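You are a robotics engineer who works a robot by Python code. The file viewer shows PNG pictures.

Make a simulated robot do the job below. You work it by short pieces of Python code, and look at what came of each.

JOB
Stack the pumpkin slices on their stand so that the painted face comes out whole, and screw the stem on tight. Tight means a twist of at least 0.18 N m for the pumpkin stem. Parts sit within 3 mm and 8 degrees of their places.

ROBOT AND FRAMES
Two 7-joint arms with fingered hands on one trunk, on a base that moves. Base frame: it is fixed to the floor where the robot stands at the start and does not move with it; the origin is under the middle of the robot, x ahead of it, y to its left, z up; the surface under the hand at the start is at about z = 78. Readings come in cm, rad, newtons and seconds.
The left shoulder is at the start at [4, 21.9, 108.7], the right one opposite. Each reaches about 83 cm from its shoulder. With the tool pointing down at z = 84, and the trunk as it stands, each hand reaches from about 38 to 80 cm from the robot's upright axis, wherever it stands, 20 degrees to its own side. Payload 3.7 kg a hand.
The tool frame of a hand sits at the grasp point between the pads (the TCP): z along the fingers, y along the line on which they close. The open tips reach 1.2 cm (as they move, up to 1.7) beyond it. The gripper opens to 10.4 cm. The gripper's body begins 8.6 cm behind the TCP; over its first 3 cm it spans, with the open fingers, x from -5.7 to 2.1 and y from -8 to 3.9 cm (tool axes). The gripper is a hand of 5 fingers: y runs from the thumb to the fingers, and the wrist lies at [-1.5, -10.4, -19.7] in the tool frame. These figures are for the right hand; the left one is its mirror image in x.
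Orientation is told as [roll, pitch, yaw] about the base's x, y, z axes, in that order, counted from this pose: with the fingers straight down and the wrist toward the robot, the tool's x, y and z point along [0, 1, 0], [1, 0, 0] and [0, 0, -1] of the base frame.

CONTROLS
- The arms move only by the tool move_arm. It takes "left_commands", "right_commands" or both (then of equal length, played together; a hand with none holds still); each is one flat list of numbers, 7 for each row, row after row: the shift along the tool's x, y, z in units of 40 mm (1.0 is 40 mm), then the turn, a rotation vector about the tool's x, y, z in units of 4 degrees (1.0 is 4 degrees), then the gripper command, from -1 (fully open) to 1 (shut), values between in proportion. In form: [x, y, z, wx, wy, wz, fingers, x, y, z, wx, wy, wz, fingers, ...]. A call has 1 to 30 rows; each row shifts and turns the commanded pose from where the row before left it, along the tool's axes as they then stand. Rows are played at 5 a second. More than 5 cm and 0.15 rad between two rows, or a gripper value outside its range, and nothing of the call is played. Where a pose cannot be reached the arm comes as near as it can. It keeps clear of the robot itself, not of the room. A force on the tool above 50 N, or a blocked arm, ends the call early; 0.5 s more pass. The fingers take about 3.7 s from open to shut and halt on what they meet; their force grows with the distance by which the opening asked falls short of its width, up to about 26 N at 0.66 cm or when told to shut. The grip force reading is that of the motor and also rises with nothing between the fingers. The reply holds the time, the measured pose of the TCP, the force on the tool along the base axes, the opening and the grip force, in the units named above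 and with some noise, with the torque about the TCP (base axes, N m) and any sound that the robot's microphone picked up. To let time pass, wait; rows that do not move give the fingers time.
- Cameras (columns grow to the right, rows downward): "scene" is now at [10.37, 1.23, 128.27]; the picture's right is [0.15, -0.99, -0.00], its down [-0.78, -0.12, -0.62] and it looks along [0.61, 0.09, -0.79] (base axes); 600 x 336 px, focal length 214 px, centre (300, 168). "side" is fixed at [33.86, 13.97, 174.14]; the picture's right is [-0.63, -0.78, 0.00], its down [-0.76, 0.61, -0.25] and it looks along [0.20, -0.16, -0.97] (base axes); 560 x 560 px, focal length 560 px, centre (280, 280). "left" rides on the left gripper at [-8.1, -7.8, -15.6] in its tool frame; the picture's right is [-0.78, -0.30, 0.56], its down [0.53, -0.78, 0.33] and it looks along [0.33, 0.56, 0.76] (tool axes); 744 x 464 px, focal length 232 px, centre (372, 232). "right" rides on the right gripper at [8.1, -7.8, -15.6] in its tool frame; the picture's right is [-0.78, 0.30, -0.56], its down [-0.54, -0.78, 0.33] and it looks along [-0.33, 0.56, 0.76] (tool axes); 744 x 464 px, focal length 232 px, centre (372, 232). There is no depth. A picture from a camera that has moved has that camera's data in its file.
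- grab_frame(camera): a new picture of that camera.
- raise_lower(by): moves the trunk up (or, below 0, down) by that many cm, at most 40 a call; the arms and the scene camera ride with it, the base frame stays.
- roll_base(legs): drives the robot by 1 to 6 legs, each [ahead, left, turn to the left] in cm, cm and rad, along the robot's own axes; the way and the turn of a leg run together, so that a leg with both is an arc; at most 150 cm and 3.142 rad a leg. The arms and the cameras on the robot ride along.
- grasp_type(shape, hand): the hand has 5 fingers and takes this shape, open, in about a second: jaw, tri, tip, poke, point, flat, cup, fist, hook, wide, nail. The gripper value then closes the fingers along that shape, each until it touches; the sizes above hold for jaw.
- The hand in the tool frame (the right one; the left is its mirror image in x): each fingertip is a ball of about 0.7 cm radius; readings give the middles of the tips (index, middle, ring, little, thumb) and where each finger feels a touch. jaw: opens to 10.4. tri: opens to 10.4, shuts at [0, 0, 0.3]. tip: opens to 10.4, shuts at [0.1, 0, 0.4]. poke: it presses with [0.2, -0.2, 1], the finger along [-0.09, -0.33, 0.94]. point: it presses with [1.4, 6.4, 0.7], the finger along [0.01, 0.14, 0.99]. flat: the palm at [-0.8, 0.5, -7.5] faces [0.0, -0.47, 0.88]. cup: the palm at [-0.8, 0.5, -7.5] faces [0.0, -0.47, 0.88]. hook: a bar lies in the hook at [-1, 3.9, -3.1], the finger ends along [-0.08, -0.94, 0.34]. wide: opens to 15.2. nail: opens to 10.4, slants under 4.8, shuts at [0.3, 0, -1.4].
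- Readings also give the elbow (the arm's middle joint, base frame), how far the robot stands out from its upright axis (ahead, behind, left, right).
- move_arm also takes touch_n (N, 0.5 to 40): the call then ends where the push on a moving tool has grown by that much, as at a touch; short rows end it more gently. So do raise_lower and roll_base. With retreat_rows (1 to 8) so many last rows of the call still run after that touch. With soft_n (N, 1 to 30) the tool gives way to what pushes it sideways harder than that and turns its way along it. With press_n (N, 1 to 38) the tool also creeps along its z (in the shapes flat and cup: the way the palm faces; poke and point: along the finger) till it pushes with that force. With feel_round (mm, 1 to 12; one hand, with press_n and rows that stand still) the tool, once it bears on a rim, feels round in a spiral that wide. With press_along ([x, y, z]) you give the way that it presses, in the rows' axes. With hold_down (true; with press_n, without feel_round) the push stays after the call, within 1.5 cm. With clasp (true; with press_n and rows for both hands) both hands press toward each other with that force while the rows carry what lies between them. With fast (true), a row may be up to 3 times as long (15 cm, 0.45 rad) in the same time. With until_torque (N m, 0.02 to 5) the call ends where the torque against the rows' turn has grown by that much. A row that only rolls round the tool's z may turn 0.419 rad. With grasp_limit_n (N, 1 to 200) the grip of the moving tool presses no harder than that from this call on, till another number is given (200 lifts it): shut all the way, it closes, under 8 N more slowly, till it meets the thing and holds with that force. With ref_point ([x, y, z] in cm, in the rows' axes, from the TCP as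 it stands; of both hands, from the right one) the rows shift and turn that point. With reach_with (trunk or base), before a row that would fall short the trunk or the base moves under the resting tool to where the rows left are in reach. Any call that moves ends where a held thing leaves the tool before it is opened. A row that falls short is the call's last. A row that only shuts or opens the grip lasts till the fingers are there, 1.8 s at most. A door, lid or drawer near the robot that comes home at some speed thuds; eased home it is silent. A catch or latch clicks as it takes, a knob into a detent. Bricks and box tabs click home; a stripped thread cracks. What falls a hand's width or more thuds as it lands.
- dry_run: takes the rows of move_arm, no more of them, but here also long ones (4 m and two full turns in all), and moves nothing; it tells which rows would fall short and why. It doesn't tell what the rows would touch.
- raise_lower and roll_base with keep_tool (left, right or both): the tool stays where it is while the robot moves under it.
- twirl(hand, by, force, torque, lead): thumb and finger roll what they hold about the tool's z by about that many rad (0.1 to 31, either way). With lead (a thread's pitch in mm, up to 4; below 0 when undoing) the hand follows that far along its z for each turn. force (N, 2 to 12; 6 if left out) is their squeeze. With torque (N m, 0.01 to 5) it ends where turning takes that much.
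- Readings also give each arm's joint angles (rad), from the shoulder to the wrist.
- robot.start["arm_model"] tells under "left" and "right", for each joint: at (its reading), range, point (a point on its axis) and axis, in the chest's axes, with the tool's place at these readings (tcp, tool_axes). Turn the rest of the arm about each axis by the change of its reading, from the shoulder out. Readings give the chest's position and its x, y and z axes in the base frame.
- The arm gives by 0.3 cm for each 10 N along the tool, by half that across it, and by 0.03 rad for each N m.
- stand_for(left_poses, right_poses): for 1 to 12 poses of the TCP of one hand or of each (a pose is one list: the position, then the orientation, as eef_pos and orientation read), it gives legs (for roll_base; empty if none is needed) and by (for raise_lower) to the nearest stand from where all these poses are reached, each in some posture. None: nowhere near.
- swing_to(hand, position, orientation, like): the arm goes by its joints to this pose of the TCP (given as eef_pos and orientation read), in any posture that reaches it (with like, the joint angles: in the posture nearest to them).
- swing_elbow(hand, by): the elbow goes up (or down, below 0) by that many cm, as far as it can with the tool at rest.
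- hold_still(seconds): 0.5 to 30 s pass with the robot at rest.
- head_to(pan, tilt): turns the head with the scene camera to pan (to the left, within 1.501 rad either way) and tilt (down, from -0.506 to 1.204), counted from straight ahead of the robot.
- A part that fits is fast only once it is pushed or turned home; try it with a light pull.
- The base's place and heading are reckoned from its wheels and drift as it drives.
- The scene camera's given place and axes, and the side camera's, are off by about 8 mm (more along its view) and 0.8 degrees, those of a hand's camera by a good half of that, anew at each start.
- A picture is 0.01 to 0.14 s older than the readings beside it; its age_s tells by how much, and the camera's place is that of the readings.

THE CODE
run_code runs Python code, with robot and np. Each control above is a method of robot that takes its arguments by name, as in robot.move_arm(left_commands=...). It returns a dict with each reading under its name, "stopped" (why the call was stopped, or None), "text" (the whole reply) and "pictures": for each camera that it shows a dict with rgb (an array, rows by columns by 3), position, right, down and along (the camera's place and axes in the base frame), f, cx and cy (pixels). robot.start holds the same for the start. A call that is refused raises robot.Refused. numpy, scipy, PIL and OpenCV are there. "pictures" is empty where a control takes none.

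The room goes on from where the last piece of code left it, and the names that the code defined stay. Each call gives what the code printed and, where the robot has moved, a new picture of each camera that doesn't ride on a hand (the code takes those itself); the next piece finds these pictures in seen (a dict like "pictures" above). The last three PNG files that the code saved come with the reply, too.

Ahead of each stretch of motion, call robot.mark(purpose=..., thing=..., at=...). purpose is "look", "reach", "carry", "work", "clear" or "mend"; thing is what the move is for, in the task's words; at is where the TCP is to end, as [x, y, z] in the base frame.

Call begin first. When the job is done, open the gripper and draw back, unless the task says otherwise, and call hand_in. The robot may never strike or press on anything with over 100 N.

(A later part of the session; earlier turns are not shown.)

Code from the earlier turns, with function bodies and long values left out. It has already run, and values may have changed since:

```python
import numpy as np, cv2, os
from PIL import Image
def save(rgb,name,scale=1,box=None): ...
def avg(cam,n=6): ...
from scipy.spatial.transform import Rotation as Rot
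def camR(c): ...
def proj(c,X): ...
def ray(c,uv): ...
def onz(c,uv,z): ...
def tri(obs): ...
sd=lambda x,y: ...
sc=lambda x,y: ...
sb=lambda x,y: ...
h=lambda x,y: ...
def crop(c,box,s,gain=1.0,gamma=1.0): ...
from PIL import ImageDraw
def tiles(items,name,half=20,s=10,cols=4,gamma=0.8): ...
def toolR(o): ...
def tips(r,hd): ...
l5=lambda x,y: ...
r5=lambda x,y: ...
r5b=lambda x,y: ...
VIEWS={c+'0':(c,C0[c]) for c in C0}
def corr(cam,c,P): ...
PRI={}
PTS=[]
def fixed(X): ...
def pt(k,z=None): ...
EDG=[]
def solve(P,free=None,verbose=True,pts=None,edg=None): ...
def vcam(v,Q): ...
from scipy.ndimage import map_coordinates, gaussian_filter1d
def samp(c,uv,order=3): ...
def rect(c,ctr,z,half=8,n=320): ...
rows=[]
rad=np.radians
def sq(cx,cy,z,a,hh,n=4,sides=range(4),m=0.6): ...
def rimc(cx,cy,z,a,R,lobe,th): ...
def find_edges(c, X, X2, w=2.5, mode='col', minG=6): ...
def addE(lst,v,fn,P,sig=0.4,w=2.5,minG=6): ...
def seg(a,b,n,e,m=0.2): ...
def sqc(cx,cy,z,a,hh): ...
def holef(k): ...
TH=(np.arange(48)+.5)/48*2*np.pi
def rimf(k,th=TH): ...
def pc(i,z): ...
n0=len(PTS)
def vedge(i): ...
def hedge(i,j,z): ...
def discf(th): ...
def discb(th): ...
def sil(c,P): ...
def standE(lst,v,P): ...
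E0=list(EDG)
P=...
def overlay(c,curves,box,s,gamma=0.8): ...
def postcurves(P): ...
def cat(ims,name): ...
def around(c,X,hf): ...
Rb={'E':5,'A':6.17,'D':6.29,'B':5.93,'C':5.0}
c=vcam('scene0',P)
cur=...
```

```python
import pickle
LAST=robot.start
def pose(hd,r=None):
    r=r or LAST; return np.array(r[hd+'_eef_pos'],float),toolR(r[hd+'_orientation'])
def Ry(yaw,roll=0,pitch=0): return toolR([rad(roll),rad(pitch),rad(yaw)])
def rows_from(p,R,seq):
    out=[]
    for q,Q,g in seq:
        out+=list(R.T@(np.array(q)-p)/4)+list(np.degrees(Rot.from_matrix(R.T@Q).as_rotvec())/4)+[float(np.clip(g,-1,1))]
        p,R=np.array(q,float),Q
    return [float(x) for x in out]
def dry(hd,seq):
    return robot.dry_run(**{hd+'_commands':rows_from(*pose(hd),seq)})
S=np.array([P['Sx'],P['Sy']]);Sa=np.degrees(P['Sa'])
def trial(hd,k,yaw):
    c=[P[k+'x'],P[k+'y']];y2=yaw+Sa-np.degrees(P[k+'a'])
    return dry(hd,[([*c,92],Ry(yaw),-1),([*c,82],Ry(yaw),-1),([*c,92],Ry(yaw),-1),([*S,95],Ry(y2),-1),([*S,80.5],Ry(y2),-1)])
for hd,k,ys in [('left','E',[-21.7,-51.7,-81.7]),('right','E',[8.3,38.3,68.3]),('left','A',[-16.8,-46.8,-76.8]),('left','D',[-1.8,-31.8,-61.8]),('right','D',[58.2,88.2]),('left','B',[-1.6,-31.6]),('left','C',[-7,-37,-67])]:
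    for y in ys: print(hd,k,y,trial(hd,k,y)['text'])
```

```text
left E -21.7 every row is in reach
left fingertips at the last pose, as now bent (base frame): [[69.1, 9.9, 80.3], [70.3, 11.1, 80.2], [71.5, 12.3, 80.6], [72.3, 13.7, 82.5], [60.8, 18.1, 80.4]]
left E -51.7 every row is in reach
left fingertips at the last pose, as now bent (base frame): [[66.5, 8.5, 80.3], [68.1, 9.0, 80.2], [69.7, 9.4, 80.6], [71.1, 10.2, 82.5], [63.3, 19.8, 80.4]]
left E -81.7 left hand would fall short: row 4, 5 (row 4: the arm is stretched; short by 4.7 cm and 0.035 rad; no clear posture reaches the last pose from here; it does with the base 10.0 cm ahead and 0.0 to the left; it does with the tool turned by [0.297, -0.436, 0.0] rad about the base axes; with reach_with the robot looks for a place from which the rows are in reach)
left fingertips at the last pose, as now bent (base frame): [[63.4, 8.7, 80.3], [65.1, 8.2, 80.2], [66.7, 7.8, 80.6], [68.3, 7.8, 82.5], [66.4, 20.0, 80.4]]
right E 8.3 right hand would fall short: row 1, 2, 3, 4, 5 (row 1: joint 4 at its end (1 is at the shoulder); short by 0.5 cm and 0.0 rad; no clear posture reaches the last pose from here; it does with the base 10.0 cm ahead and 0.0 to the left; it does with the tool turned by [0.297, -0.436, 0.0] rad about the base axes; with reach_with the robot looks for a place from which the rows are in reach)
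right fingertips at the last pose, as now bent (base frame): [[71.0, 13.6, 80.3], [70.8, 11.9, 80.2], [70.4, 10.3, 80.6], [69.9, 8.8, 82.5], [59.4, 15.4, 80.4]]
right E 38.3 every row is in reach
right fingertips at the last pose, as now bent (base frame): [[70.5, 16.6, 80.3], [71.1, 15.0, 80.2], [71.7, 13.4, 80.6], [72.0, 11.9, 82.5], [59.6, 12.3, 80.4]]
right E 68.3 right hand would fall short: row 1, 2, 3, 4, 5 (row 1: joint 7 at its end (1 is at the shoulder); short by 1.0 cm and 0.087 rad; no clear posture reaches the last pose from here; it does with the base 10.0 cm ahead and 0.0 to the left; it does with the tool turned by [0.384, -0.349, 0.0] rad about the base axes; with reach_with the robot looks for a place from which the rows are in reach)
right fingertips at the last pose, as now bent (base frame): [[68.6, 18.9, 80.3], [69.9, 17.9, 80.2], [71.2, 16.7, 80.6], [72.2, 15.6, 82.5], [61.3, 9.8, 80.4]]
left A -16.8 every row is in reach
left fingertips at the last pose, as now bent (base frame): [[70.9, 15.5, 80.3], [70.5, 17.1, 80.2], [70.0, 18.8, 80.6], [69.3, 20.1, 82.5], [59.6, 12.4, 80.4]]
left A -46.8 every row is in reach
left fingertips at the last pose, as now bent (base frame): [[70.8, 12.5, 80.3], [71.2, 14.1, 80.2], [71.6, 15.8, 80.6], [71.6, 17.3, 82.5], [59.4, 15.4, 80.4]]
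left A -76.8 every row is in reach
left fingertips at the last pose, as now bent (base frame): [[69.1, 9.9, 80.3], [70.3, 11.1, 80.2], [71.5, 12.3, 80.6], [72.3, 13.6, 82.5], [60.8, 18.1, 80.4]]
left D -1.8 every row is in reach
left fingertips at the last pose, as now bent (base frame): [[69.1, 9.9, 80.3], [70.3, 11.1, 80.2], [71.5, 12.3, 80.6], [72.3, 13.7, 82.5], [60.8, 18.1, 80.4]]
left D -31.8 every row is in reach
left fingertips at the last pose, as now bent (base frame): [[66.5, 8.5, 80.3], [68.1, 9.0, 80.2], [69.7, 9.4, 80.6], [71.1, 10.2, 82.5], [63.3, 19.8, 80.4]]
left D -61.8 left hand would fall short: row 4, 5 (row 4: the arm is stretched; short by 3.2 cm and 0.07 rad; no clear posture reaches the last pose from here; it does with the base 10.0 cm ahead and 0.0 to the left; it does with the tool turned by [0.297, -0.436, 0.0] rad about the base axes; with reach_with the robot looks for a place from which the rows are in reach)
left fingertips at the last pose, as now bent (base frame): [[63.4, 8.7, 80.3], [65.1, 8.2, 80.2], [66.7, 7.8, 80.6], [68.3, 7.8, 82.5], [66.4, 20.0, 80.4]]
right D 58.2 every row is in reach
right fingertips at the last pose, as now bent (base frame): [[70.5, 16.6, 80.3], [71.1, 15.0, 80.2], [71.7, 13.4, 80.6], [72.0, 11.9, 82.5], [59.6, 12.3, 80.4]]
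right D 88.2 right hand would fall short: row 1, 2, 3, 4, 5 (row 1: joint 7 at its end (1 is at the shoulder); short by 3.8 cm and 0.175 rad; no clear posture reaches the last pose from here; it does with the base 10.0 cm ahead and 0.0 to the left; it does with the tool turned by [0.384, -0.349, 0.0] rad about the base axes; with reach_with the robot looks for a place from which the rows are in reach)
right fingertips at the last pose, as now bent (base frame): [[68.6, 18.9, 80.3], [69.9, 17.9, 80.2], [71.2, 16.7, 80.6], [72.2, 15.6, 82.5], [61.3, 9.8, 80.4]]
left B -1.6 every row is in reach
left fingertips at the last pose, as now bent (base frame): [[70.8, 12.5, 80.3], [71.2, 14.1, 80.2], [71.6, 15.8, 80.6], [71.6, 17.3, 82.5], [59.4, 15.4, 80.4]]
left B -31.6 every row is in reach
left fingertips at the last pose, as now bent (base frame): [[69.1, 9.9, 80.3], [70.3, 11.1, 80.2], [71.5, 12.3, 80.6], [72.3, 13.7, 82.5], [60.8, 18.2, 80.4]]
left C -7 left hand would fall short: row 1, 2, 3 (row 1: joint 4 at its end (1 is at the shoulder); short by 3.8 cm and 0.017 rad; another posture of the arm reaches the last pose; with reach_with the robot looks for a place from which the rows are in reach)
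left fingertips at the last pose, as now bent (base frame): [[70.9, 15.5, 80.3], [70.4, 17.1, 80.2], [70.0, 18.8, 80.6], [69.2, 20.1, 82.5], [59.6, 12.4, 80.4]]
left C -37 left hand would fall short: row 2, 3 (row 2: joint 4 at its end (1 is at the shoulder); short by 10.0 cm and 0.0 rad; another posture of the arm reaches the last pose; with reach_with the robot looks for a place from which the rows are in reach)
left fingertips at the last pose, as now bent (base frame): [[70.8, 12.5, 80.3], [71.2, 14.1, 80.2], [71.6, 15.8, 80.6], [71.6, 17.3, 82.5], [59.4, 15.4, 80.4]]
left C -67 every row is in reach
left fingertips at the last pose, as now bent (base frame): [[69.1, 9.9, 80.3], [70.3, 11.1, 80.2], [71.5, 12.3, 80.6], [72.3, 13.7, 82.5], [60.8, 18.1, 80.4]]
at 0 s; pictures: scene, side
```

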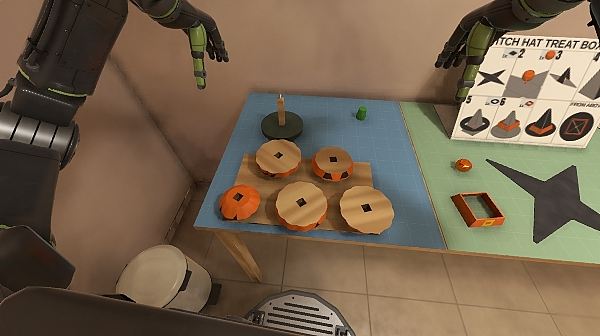

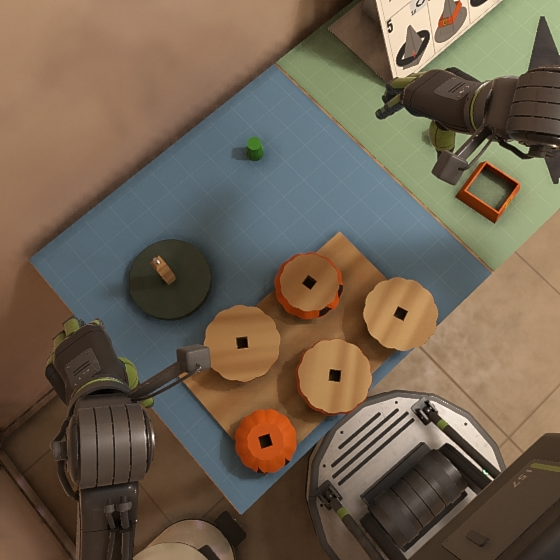

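```python
from scipy.spatial.transform import Slerp
CMD={hd:pose(hd) for hd in('left','right')}; GR={'left':-1,'right':-1}
def bez(pts,n=200):
    from scipy.special import comb
    pts=np.array(pts,float);m=len(pts)-1;t=np.linspace(0,1,n)[:,None]
    return sum(comb(m,i)*t**i*(1-t)**(m-i)*pts[i] for i in range(m+1))
def rounded(pts,r=4):
    pts=[np.array(p,float) for p in pts];out=[pts[0][None]]
    for i in range(1,len(pts)-1):
        a,b=pts[i-1]-pts[i],pts[i+1]-pts[i];la,lb=np.linalg.norm(a),np.linalg.norm(b)
        ri=r[i-1] if np.ndim(r) else r
        out.append(bez([pts[i]+a/la*min(ri,la*(1 if i==1 else .5)),pts[i],pts[i]+b/lb*min(ri,lb*(1 if i==len(pts)-2 else .5))],30))
    out.append(pts[-1][None]);return np.vstack(out)
def plan(hd,way,R1=None,g1=None,step=3.5,r=4,turn=(0,1),gw=(0,1),n=None,start=None):
    p0,R0=start or CMD[hd];R1=R0 if R1 is None else R1;g0=GR[hd];g1=g0 if g1 is None else g1
    C=rounded([p0]+list(way),r);s=np.r_[0,np.cumsum(np.linalg.norm(np.diff(C,axis=0),axis=1)+1e-9)]
    ang=np.linalg.norm(Rot.from_matrix(R0.T@R1).as_rotvec())
    n=n or int(max(2,np.ceil(s[-1]*1.35/step),np.ceil(ang*1.35/(turn[1]-turn[0])/0.12)))
    t=(np.arange(n)+.5)/n;v=np.minimum(1,np.minimum(t,1-t)/.25);u=np.cumsum(v)/v.sum()
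    sl=Slerp([0,1],Rot.from_matrix([R0,R1]));seq=[]
    for x in u:
        f=lambda w:float(np.clip((x-w[0])/(w[1]-w[0]),0,1))
        seq.append((np.array([np.interp(x*s[-1],s,C[:,i]) for i in range(3)]),sl(f(turn)).as_matrix(),g0+(g1-g0)*f(gw)))
    return seq
def show(r,hd):
    for l in r['text'].split('\n'):
        o='right' if hd=='left' else 'left'
        if not l.startswith((o+'_','stands','head','robot x','chest axes')): print(l)
def play(hd,seq,quiet=False,**kw):
    global LAST
    r=robot.move_arm(**{hd+'_commands':rows_from(*CMD[hd],seq)},**kw);LAST=r
    GR[hd]=seq[-1][2]
    if r['stopped'] or any(k in kw for k in('press_n','soft_n')): CMD[hd]=pose(hd)
    else: CMD[hd]=(np.array(seq[-1][0]),seq[-1][1])
    if not quiet: print('aim',np.round(seq[-1][0],2),'stopped:',r['stopped']);show(r,hd)
    return r
robot.mark(purpose='reach',thing='bottom pumpkin slice',at=[P['Ex'],P['Ey'],82.3])
LAST=robot.grasp_type(shape='wide',hand='left');print(LAST['text'])
```

```text
t: 0.9
left_eef_pos: [52.46, 25.66, 104.04]
left_orientation: [0.0, 0.002, 0.001]
left_contact_force: [0.7, 0.0, 0.1]
left_torque: [-0.03, 0.02, -0.02]
left_finger_gap: 14.98
left_grasp_force: 0.1
left_shape: wide
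left_fingertips: [[-0.58, 8.2, -1.36], [1.14, 8.2, -1.2], [2.72, 7.92, -1.36], [4.42, 7.3, -3.26], [0.04, -8.26, -1.44]]
left_joint angles: [1.33, 0.789, -0.695, 1.799, 1.026, -1.827, 0.668]
left_elbow: [26.73, 43.62, 104.76]
right_eef_pos: [51.05, -21.7, 107.32]
right_orientation: [0.0, 0.001, 0.0]
right_contact_force: [-0.4, -0.3, 0.1]
right_torque: [0.04, 0.0, 0.01]
right_finger_gap: 10.37
right_grasp_force: 0.0
right_shape: jaw
right_fingertips: [[0.68, 5.82, 0.35], [-1.07, 5.88, 0.37], [-2.82, 5.91, -0.03], [-4.32, 5.73, -1.92], [0.05, -5.84, 0.13]]
right_joint angles: [1.511, 0.749, -0.84, 1.808, -2.023, 1.862, -2.337]
right_elbow: [28.19, -42.34, 108.46]
trunk travel left (down, up): [-32.4, 14.7]
robot x, y, heading: [-0.1, 0.0, 0.001]
stands out: [62.1, 38.7, 51.5, 50.3]
chest position: [0.24, -0.02, 108.65]
chest axes: [[1.0, 0.0, -0.0021], [0.0, 1.0, -0.0001], [0.0021, 0.0001, 1.0]]
head pan, tilt: [0.148, 0.902]
at 1 s; pictures: scene, side
```

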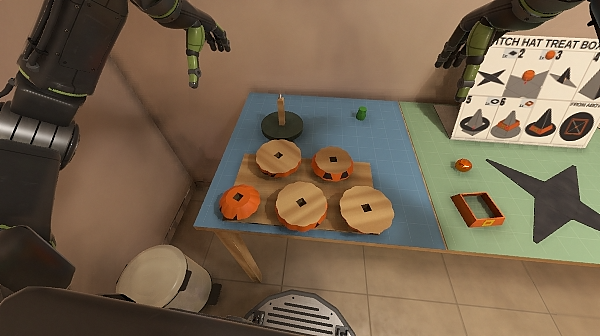

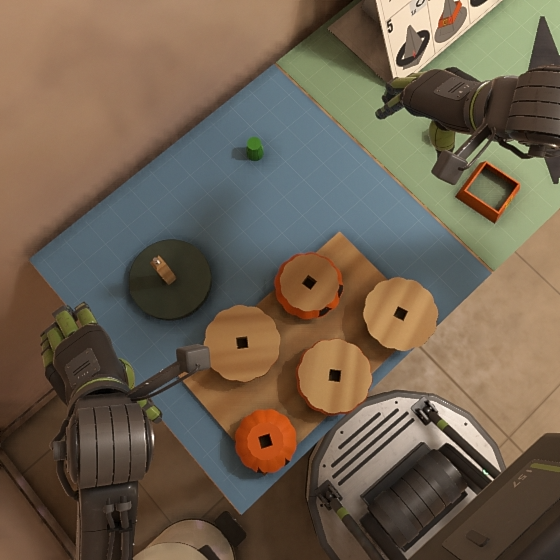

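```python
TIPS={}
def snap(tag,cams=('left','scene','side'),n=4):
    for c in cams: VIEWS[c+tag]=(c,avg(c,n))
    TIPS[tag]=dict(r=LAST,left=tips(LAST,'left'),right=tips(LAST,'right'))
snap('w')
def gpose(k,yaw,z,off=(0.2,0)):
    R=Ry(yaw);return np.array([P[k+'x'],P[k+'y'],z])-R@np.array([*off,0]),R
p,R=gpose('E',-21.7,85.5)
seq=plan('left',[[p[0],p[1],92.5],p],R,-0.86,r=7,turn=(0,.85),gw=(0,.8))
print(len(seq),robot.dry_run(left_commands=rows_from(*CMD['left'],seq))['text'])
robot.mark(purpose='reach',thing='bottom pumpkin slice',at=[p[0],p[1],82.3])
r=play('left',seq)
snap('1');save(VIEWS['left1'][1]['rgb'],'l.png',2)
```

```text
19 every row is in reach
left fingertips at the last pose, as now bent (base frame): [[42.5, -15.5, 86.9], [43.1, -13.9, 86.8], [43.5, -12.2, 86.9], [43.5, -10.5, 88.9], [27.4, -8.8, 87.0]]
aim [ 35.17 -11.85  85.5 ] stopped: None
t: 5.7
left_eef_pos: [35.08, -11.88, 85.53]
left_orientation: [0.001, -0.002, -0.376]
left_contact_force: [0.1, 0.4, 0.2]
left_torque: [0.01, 0.0, 0.0]
left_finger_gap: 14.04
left_grasp_force: 0.0
left_shape: wide
left_fingertips: [[-0.59, 7.69, -0.88], [1.07, 7.85, -0.81], [2.76, 7.78, -1.33], [4.46, 7.3, -3.28], [-0.01, -7.89, -0.96]]
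left_joint angles: [1.422, 0.04, -1.573, 2.019, 0.784, -1.632, 1.559]
left_elbow: [35.35, 21.28, 103.92]
left joints allow a turn about the tool's z of: [3.142, -1.571]
trunk travel left (down, up): [-32.4, 14.7]
chest position: [0.27, -0.25, 108.63]
at 6 s; pictures: scene, side, l.png
```

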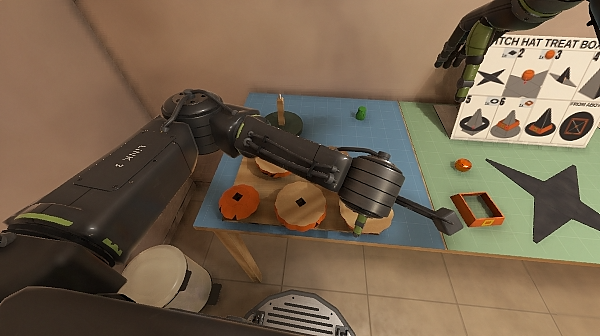

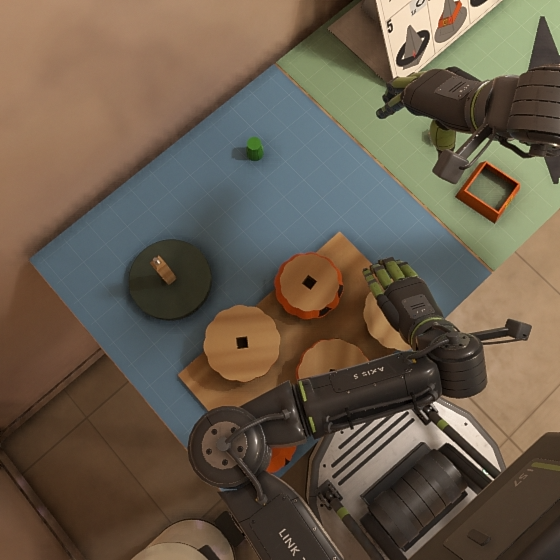

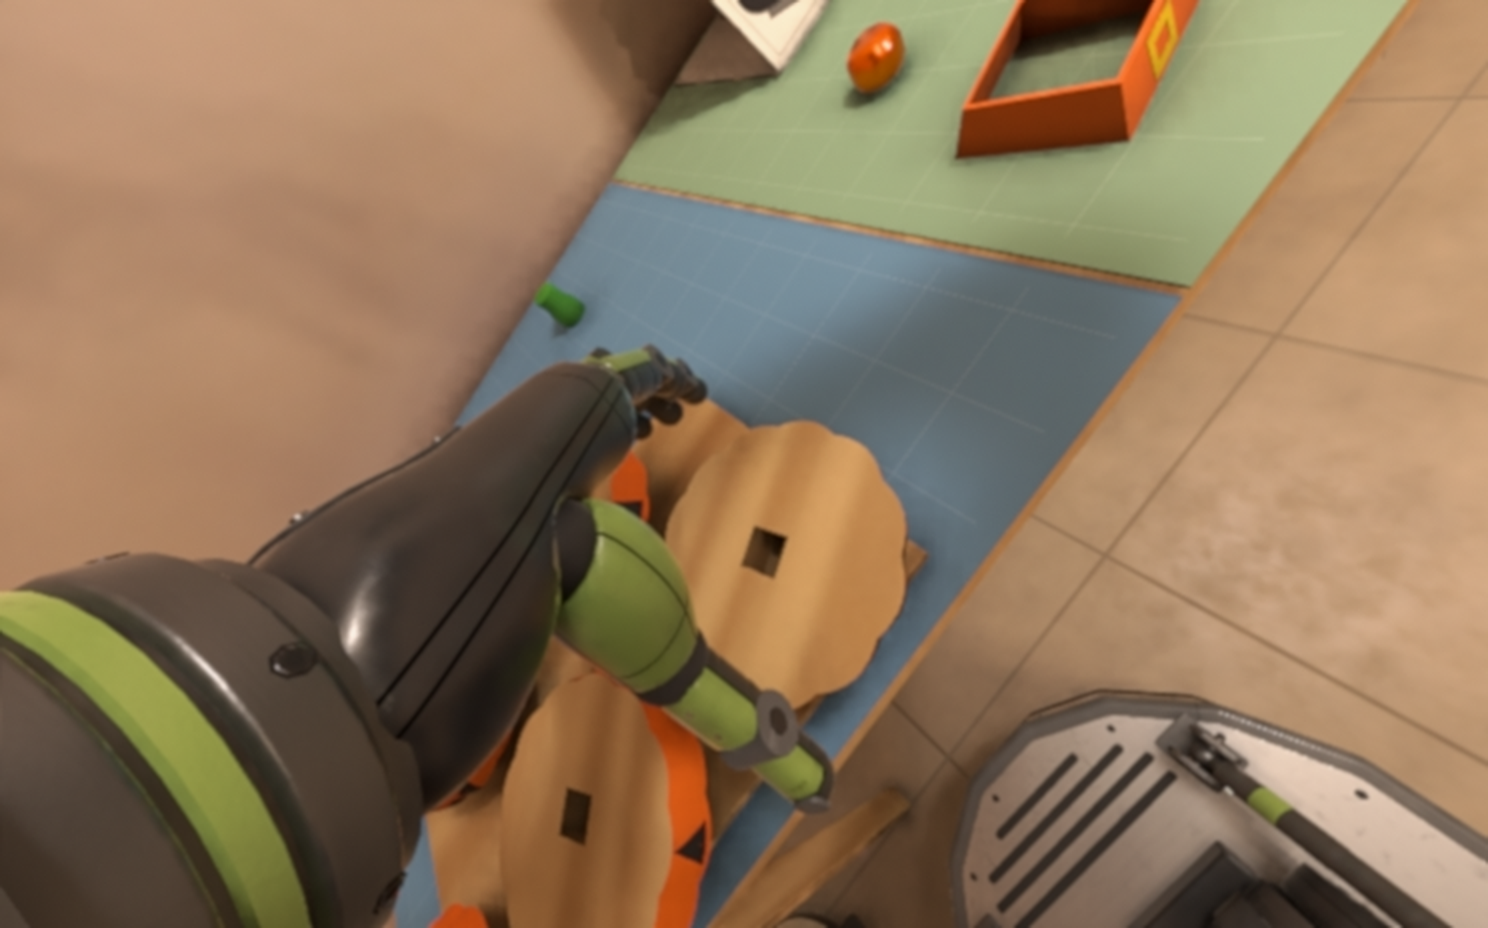

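```python
def slicecurves(P,k):
    c=sqc(P[k+'x'],P[k+'y'],P[k+'z'],P[k+'a'],P['hole']);return [c[[0,1,2,3,0]],rimf(k,np.linspace(0,2*np.pi,145))(P,0)]
c=vcam('left1',P)
overlay(c,slicecurves(P,'E')+slicecurves(P,'D')+[pt('stem')(P)[None]]+[t[None] for t in TIPS['1']['left']],(230,130,490,464),4).save('o.png')
HANDPOLY=np.array([(0,590),(150,550),(250,555),(300,505),(450,420),(560,360),(600,343),(660,340),(712,385),(690,425),(640,450),(605,495),(660,525),(695,580),(705,640),(790,690),(840,780),(830,815),(795,812),(720,765),(660,715),(560,640),(510,730),(425,815),(420,860),(390,928),(0,928)])/2
def visible(uv,hd='left',m=4):
    poly=HANDPOLY.copy()
    if hd=='right': poly[:,0]=744-poly[:,0]+5
    return np.array([cv2.pointPolygonTest(poly.astype(np.float32),(float(a),float(b)),True)<-m for a,b in uv])
def addH(lst,v,fn,P,sig=.5,w=2.5,minG=5):
    vis=visible(proj(vcam(v,P),fn(P,0)),VIEWS[v][0])
    if vis.sum(): return addE(lst,v,lambda Q,e:fn(Q,e)[vis],P,sig,w,minG)
PTS.append(('left1',pt('E'),np.array(h(765,552)),1));PTS.append(('left1',pt('D'),np.array(h(576,815)),1))
P=solve(P,verbose=False)
for k in 'ED': addH(EDG,'left1',holef(k),P);addH(EDG,'left1',rimf(k),P,.7)
P=solve(P)
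overlay(vcam('left1',P),slicecurves(P,'E')+slicecurves(P,'D')+[pt('stem')(P)[None]]+[t[None] for t in TIPS['1']['left']],(230,130,490,464),4).save('o2.png')
```

```text
rms 0.6039628907335721 1279
scene_0=0.831±0.114, scene_1=0.820±0.128, scene_2=-0.008±0.081, scene_3=0.002±0.002, scene_4=0.008±0.002, scene_5=-0.008±0.001, side_0=-0.802±0.202, side_1=-0.358±0.295, side_2=-0.406±0.081, side_3=-0.008±0.003, side_4=0.001±0.002, side_5=0.004±0.001, left_0=0.027±0.047, left_1=0.289±0.068, left_2=0.290±0.088, left_3=-0.004±0.002, left_4=0.002±0.001, left_5=0.008±0.001, right_0=-0.490±0.068, right_1=0.192±0.065, right_2=-0.753±0.107, right_3=-0.003±0.002, right_4=0.001±0.002, right_5=-0.002±0.001, zt=77.809±0.122, zb=78.801±0.251, hole=0.899±0.004, Ax=47.931±0.088, Ay=11.527±0.040, Az=83.544±0.083, Bx=48.817±0.085, By=-3.493±0.042, Bz=83.595±0.082, Cx=33.471±0.082, Cy=18.196±0.043, Cz=83.591±0.108, Dx=34.356±0.077, Dy=3.188±0.042, Dz=83.588±0.089, Ex=35.261±0.077, Ey=-11.819±0.043, Ez=83.604±0.082, tipx=65.346±0.155, tipy=14.300±0.103, tipz=91.173±0.172, stemx=75.438±0.143, stemy=-12.602±0.090, stemz=81.899±0.152, bFRx=53.413±0.134, bFRy=-14.765±0.097, bFLx=51.063±0.123, bFLy=23.246±0.083, tFLx=84.636±0.183, tFLy=31.859±0.103, Aa=-0.552±0.006, AR=6.320±0.010, Ba=0.237±0.008, BR=5.024±0.011, Ca=-0.383±0.028, CR=2.800±1.000, Da=0.755±0.006, DR=5.960±0.012, Ea=0.408±0.006, ER=6.200±0.010, lobe=0.044±0.002, Sx=65.355±0.109, Sy=14.297±0.044, Sz=79.798±0.102, Sa=0.062±0.011, SR=7.129±0.022, post=0.923±0.007, pz=89.293±0.116
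at 6 s; pictures: o.png, o2.png
```

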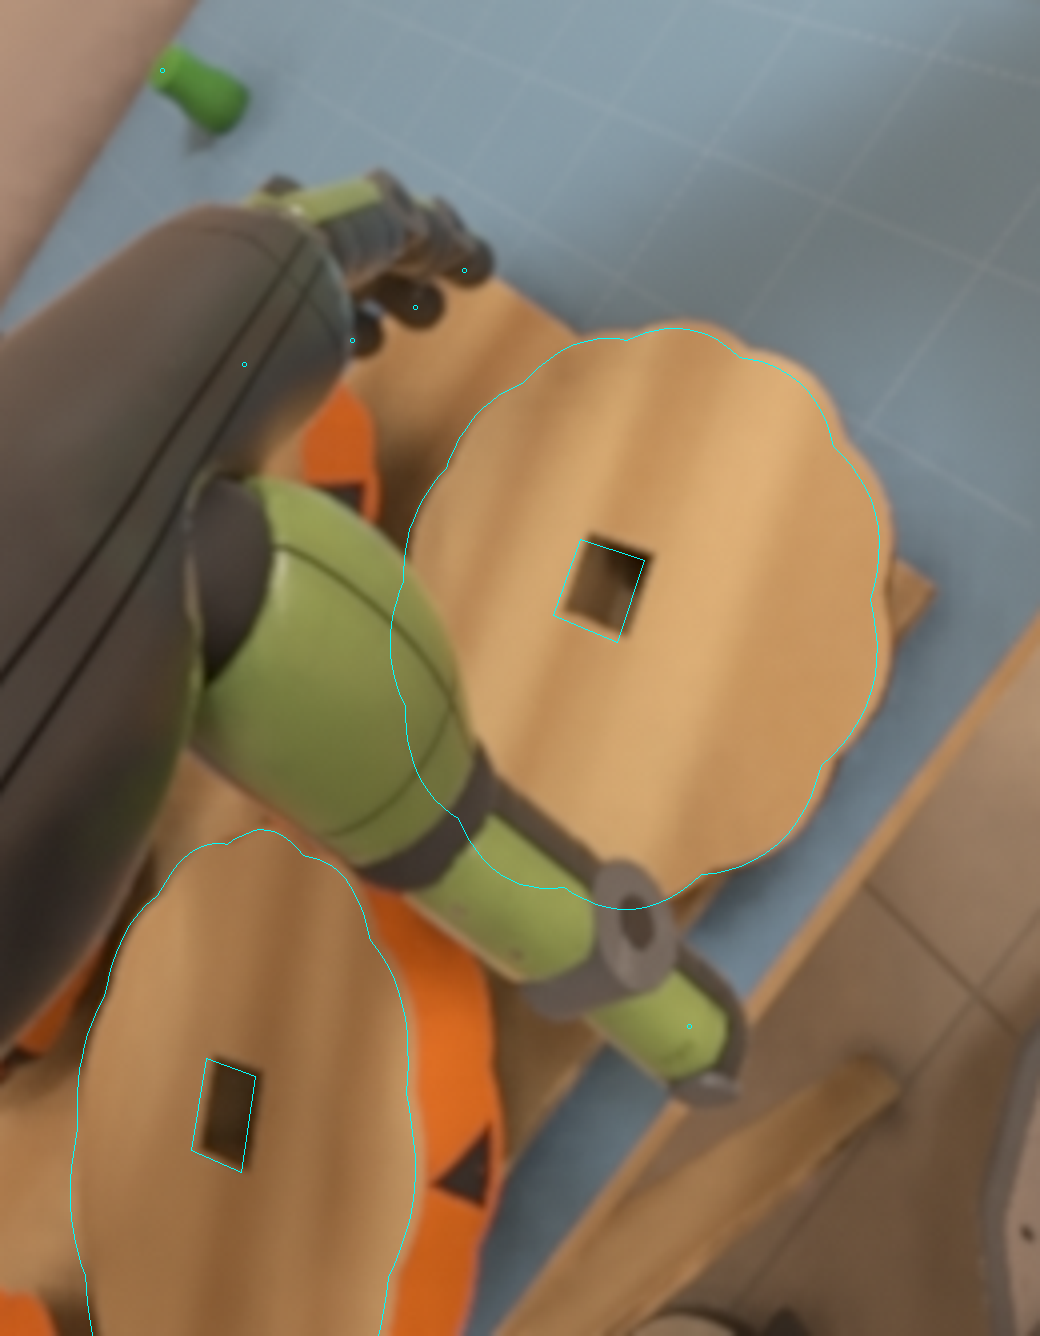

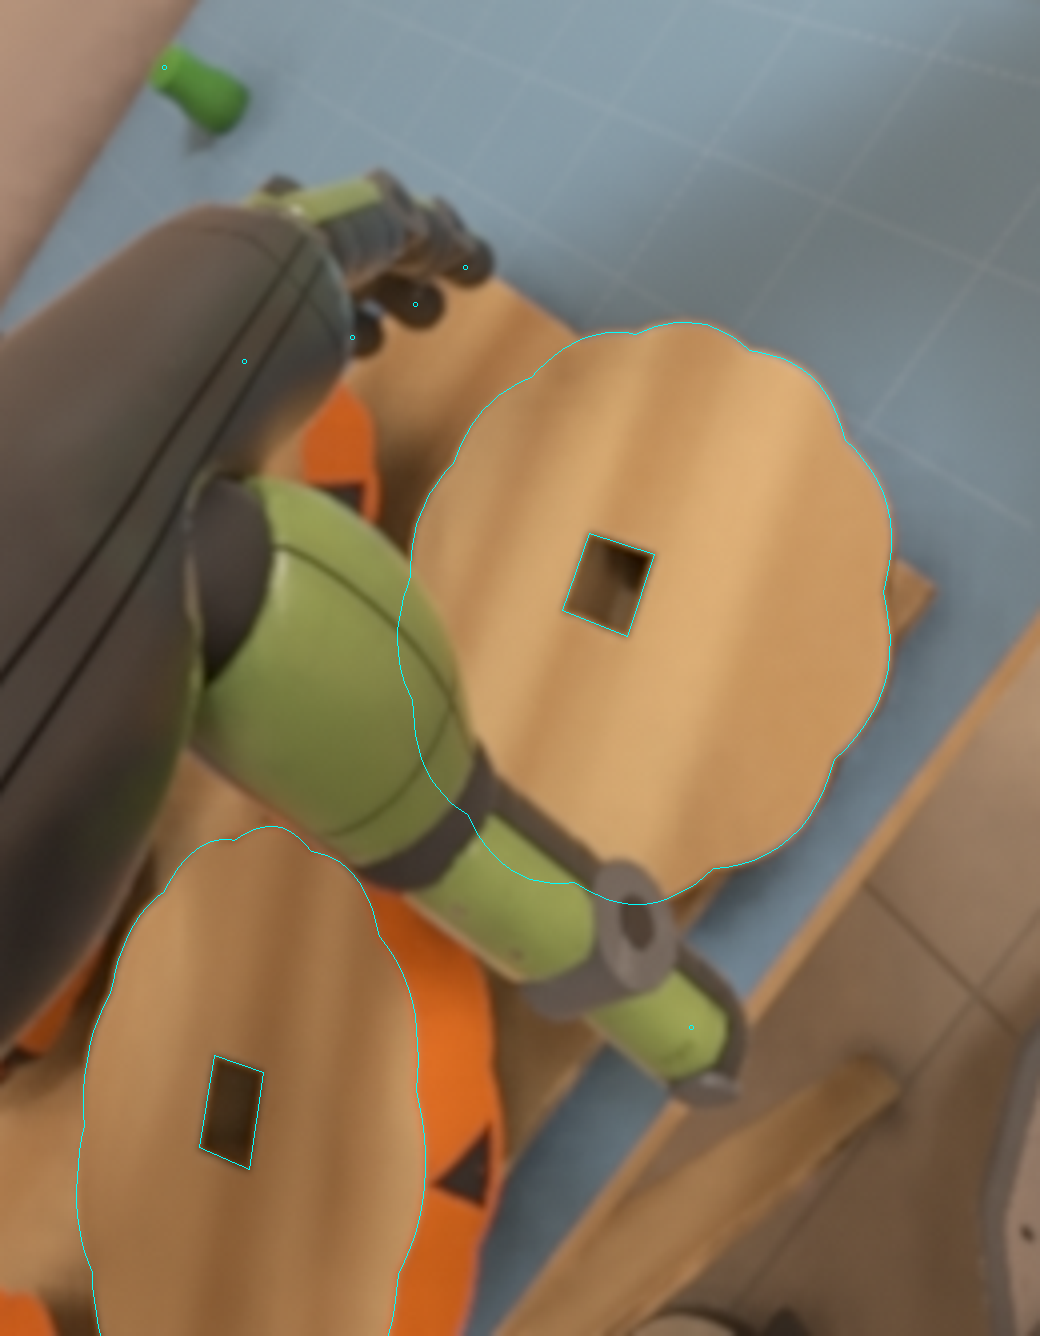

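```python
p,R=gpose('E',-21.7,82.68)
r=play('left',plan('left',[p],R,n=4),quiet=True,touch_n=6)
print(r['stopped'],r['left_eef_pos'])
if not r['stopped']:
    r=play('left',[(p,R,-0.3)]*3,grasp_limit_n=15)
snap('2',('left',));save(VIEWS['left2'][1]['rgb'],'l.png',4,(230,130,490,464))
```

```text
None [35.15, -12.08, 82.73]
aim [ 35.19 -12.01  82.68] stopped: None
t: 8.9
left_eef_pos: [34.99, -12.12, 82.81]
left_orientation: [-0.005, -0.002, -0.378]
left_contact_force: [-0.2, 1.0, 3.7]
left_mean force: [-0.07, 0.38, 1.61]
left_torque: [-0.13, 0.03, -0.01]
left_finger_gap: 10.97
left_grasp_force: 14.6
left_shape: wide
left_fingertips: [[-0.63, 6.41, 0.11], [1.15, 5.99, 0.3], [2.78, 5.8, 0.03], [4.28, 5.43, -1.73], [-0.21, -6.69, -0.28]]
left_touch: [[-0.66, 5.63, -0.71], [1.1, 5.46, 0.17], [2.79, 5.43, -0.73], -, [-0.19, -6.07, -0.84]]
left_joint angles: [1.388, 0.033, -1.635, 1.997, 0.726, -1.587, 1.581]
left_elbow: [35.45, 21.19, 102.69]
left joints allow a turn about the tool's z of: [3.491, -1.571]
trunk travel left (down, up): [-32.4, 14.7]
chest position: [0.23, -0.23, 108.59]
at 9 s; pictures: scene, side, l.png
```

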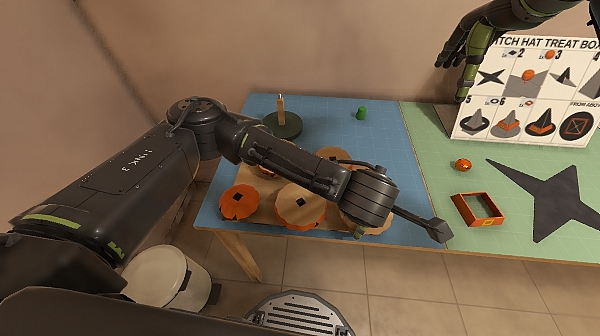

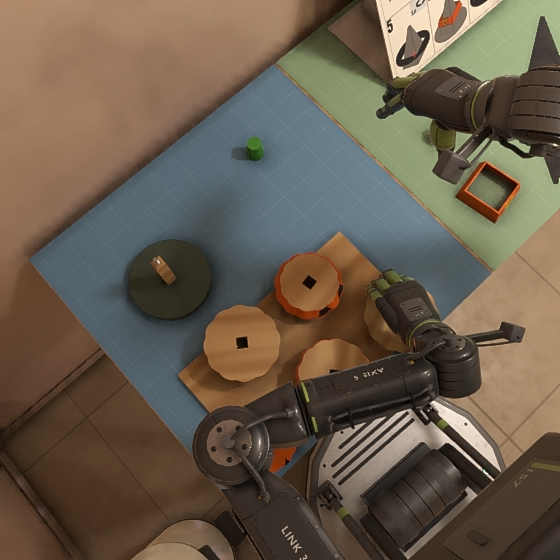

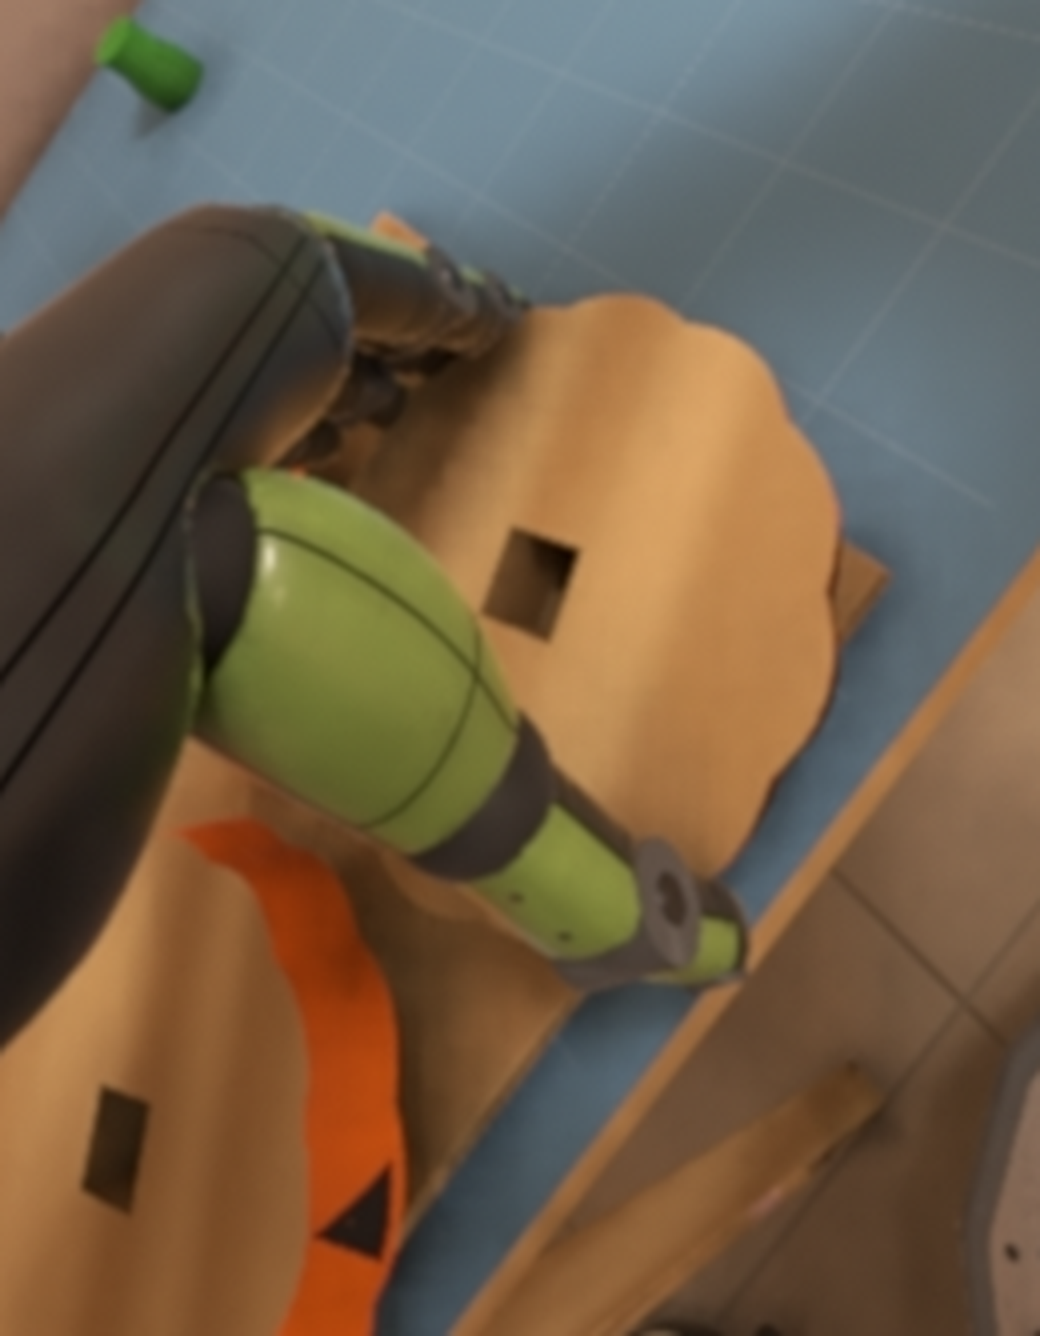

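```python
def heldpts(Q,X): return X@Rot.from_euler('zyx',[Q['Ha'],Q['Hp'],Q['Hr']]).as_matrix().T+np.array([Q['Hx'],Q['Hy'],Q['Hz']])
def Hhole(Q,e):
    c=sqc(0,0,0,0,Q['Hh']);return heldpts(Q,np.vstack([seg(c[i],c[(i+1)%4],7,e,.18) for i in range(4)]))
TH2=(np.arange(96)+.5)/96*2*np.pi
def Hrim(Q,e,th=TH2): return heldpts(Q,rimc(0,0,0,0,Q['HR'],Q['lobe'],th+e))
def Hbot(Q,e,th=TH2): return heldpts(Q,rimc(0,0,-2,0,Q['HRb'],Q['lobe'],th+e))
def fit_held(k,tag,loc0,da0,name='o.png',extra=None,free=('Hx','Hy','Hz','Ha','Hp','Hr','Hh'),show=True):
    v='left'+tag;p,R=pose('left',TIPS[tag]['r']);yaw=TIPS[tag]['r']['left_orientation'][2]
    Q=dict(P);X=p+R@np.array(loc0);Q.update(Hx=X[0],Hy=X[1],Hz=X[2],Ha=yaw+rad(da0),Hp=0,Hr=0,HR=P[k+'R'],Hh=0.91,HRb=RB[k])
    for w in (7,4,2.5,2):
        L=[];addH(L,v,Hhole,Q,.3,w);addH(L,v,Hrim,Q,.5,w,3 if k!='C' else 1.5)
        if extra: extra(L,v,Q,w)
        Q=solve(Q,list(free),w==2 and show,[],L)
    X=np.array([Q['Hx'],Q['Hy'],Q['Hz']]);loc=R.T@(X-p);bot=heldpts(Q,np.array([0,0,-2.]))
    print('top centre in tool',loc.round(2),'angle rel',np.degrees(Q['Ha']-yaw).round(1),'world angle',np.degrees(Q['Ha']).round(1),'tilt r,p',np.degrees([Q['Hr'],Q['Hp']]).round(1),'bottom',bot.round(2))
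    c=sqc(0,0,0,0,Q['Hh'])
    if show: overlay(vcam(v,Q),[heldpts(Q,c[[0,1,2,3,0]]),Hrim(Q,0,np.linspace(0,2*np.pi,145))]+postcurves(P)[-1:]+postcurves(P)[1:2],(250,160,480,400),5).save(name)
    return Q,loc,np.degrees(Q['Ha']-yaw)
RB={'E':5.5,'A':P['ER'],'D':P['AR'],'B':P['DR'],'C':P['BR']}
Q,loc,da=fit_held('E','2',[.2,0,-.8],45,'o1.png')
S=np.array([P['Sx'],P['Sy']]);Sa=np.degrees(P['Sa'])
R=Ry(Sa-da);p1=np.array([*S,94.2])-R@loc;p0=CMD['left'][0]
d=(p1-p0);d[2]=0;d/=np.linalg.norm(d)
seq=plan('left',[p0+[0,0,6],p1-d*11+[0,0,1.2],p1],R,r=[3.5,6],turn=(.15,.9),step=3)
print(p1,len(seq),robot.dry_run(left_commands=rows_from(*CMD['left'],seq))['text'])
robot.mark(purpose='carry',thing='bottom pumpkin slice',at=[p1[0],p1[1],81.0])
r=play('left',seq)
snap('3',('left','scene','side','right'))
Q,loc,da=fit_held('E','3',loc,da,'o2.png')
save(VIEWS['right3'][1]['rgb'],'r.png',5,(0,0,260,200))
```

```text
rms 0.7585704042650866 80
Hx=34.933±0.018, Hy=-11.490±0.008, Hz=83.561±0.028, Ha=0.416±0.005, Hp=0.008±0.005, Hr=0.004±0.005, Hh=0.907±0.006
top centre in tool [ 0.56 -0.28 -0.75] angle rel 45.5 world angle 23.8 tilt r,p [0.2 0.4] bottom [ 34.92 -11.48  81.56]
[65.19225662 13.6901542  93.44550958] 21 every row is in reach
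left fingertips at the last pose, as now bent (base frame): [[69.5, 8.9, 93.5], [70.4, 10.5, 93.3], [71.3, 11.9, 93.6], [72.0, 13.2, 95.3], [60.0, 18.0, 93.7]]
aim [65.19 13.69 93.45] stopped: stopped in row 5 (left hand): the held thing left the tool; the commanded pose is now the measured one
t: 10.3
left_eef_pos: [36.26, -11.04, 88.56]
left_orientation: [-0.003, 0.0, -0.378]
left_contact_force: [0.3, 0.0, -0.2]
left_torque: [-0.01, 0.0, -0.03]
left_finger_gap: 9.35
left_grasp_force: 0.0
left_shape: wide
left_fingertips: [[-0.59, 5.54, 0.4], [1.01, 5.24, 0.35], [2.66, 5.46, -0.05], [4.37, 5.34, -1.71], [-0.04, -5.62, 0.32]]
left_joint angles: [1.478, 0.075, -1.513, 2.026, 0.859, -1.635, 1.518]
left_elbow: [35.69, 22.36, 106.26]
left joints allow a turn about the tool's z of: [3.142, -1.745]
trunk travel left (down, up): [-32.5, 14.7]
chest position: [0.12, -0.09, 108.68]
stopped in row 5 (left hand): the held thing left the tool; the commanded pose is now the measured one
rms 2.02374591226509 51
Hx=35.701±0.021, Hy=-10.380±0.013, Hz=90.588±0.030, Ha=0.305±0.011, Hp=0.027±0.007, Hr=0.098±0.008, Hh=0.893±0.014
top centre in tool [ 0.4  -0.76 -2.03] angle rel 39.1 world angle 17.5 tilt r,p [5.6 1.5] bottom [ 35.65 -10.18  88.6 ]
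at 10 s; pictures: scene, side, o1.png, o2.png, r.png
```

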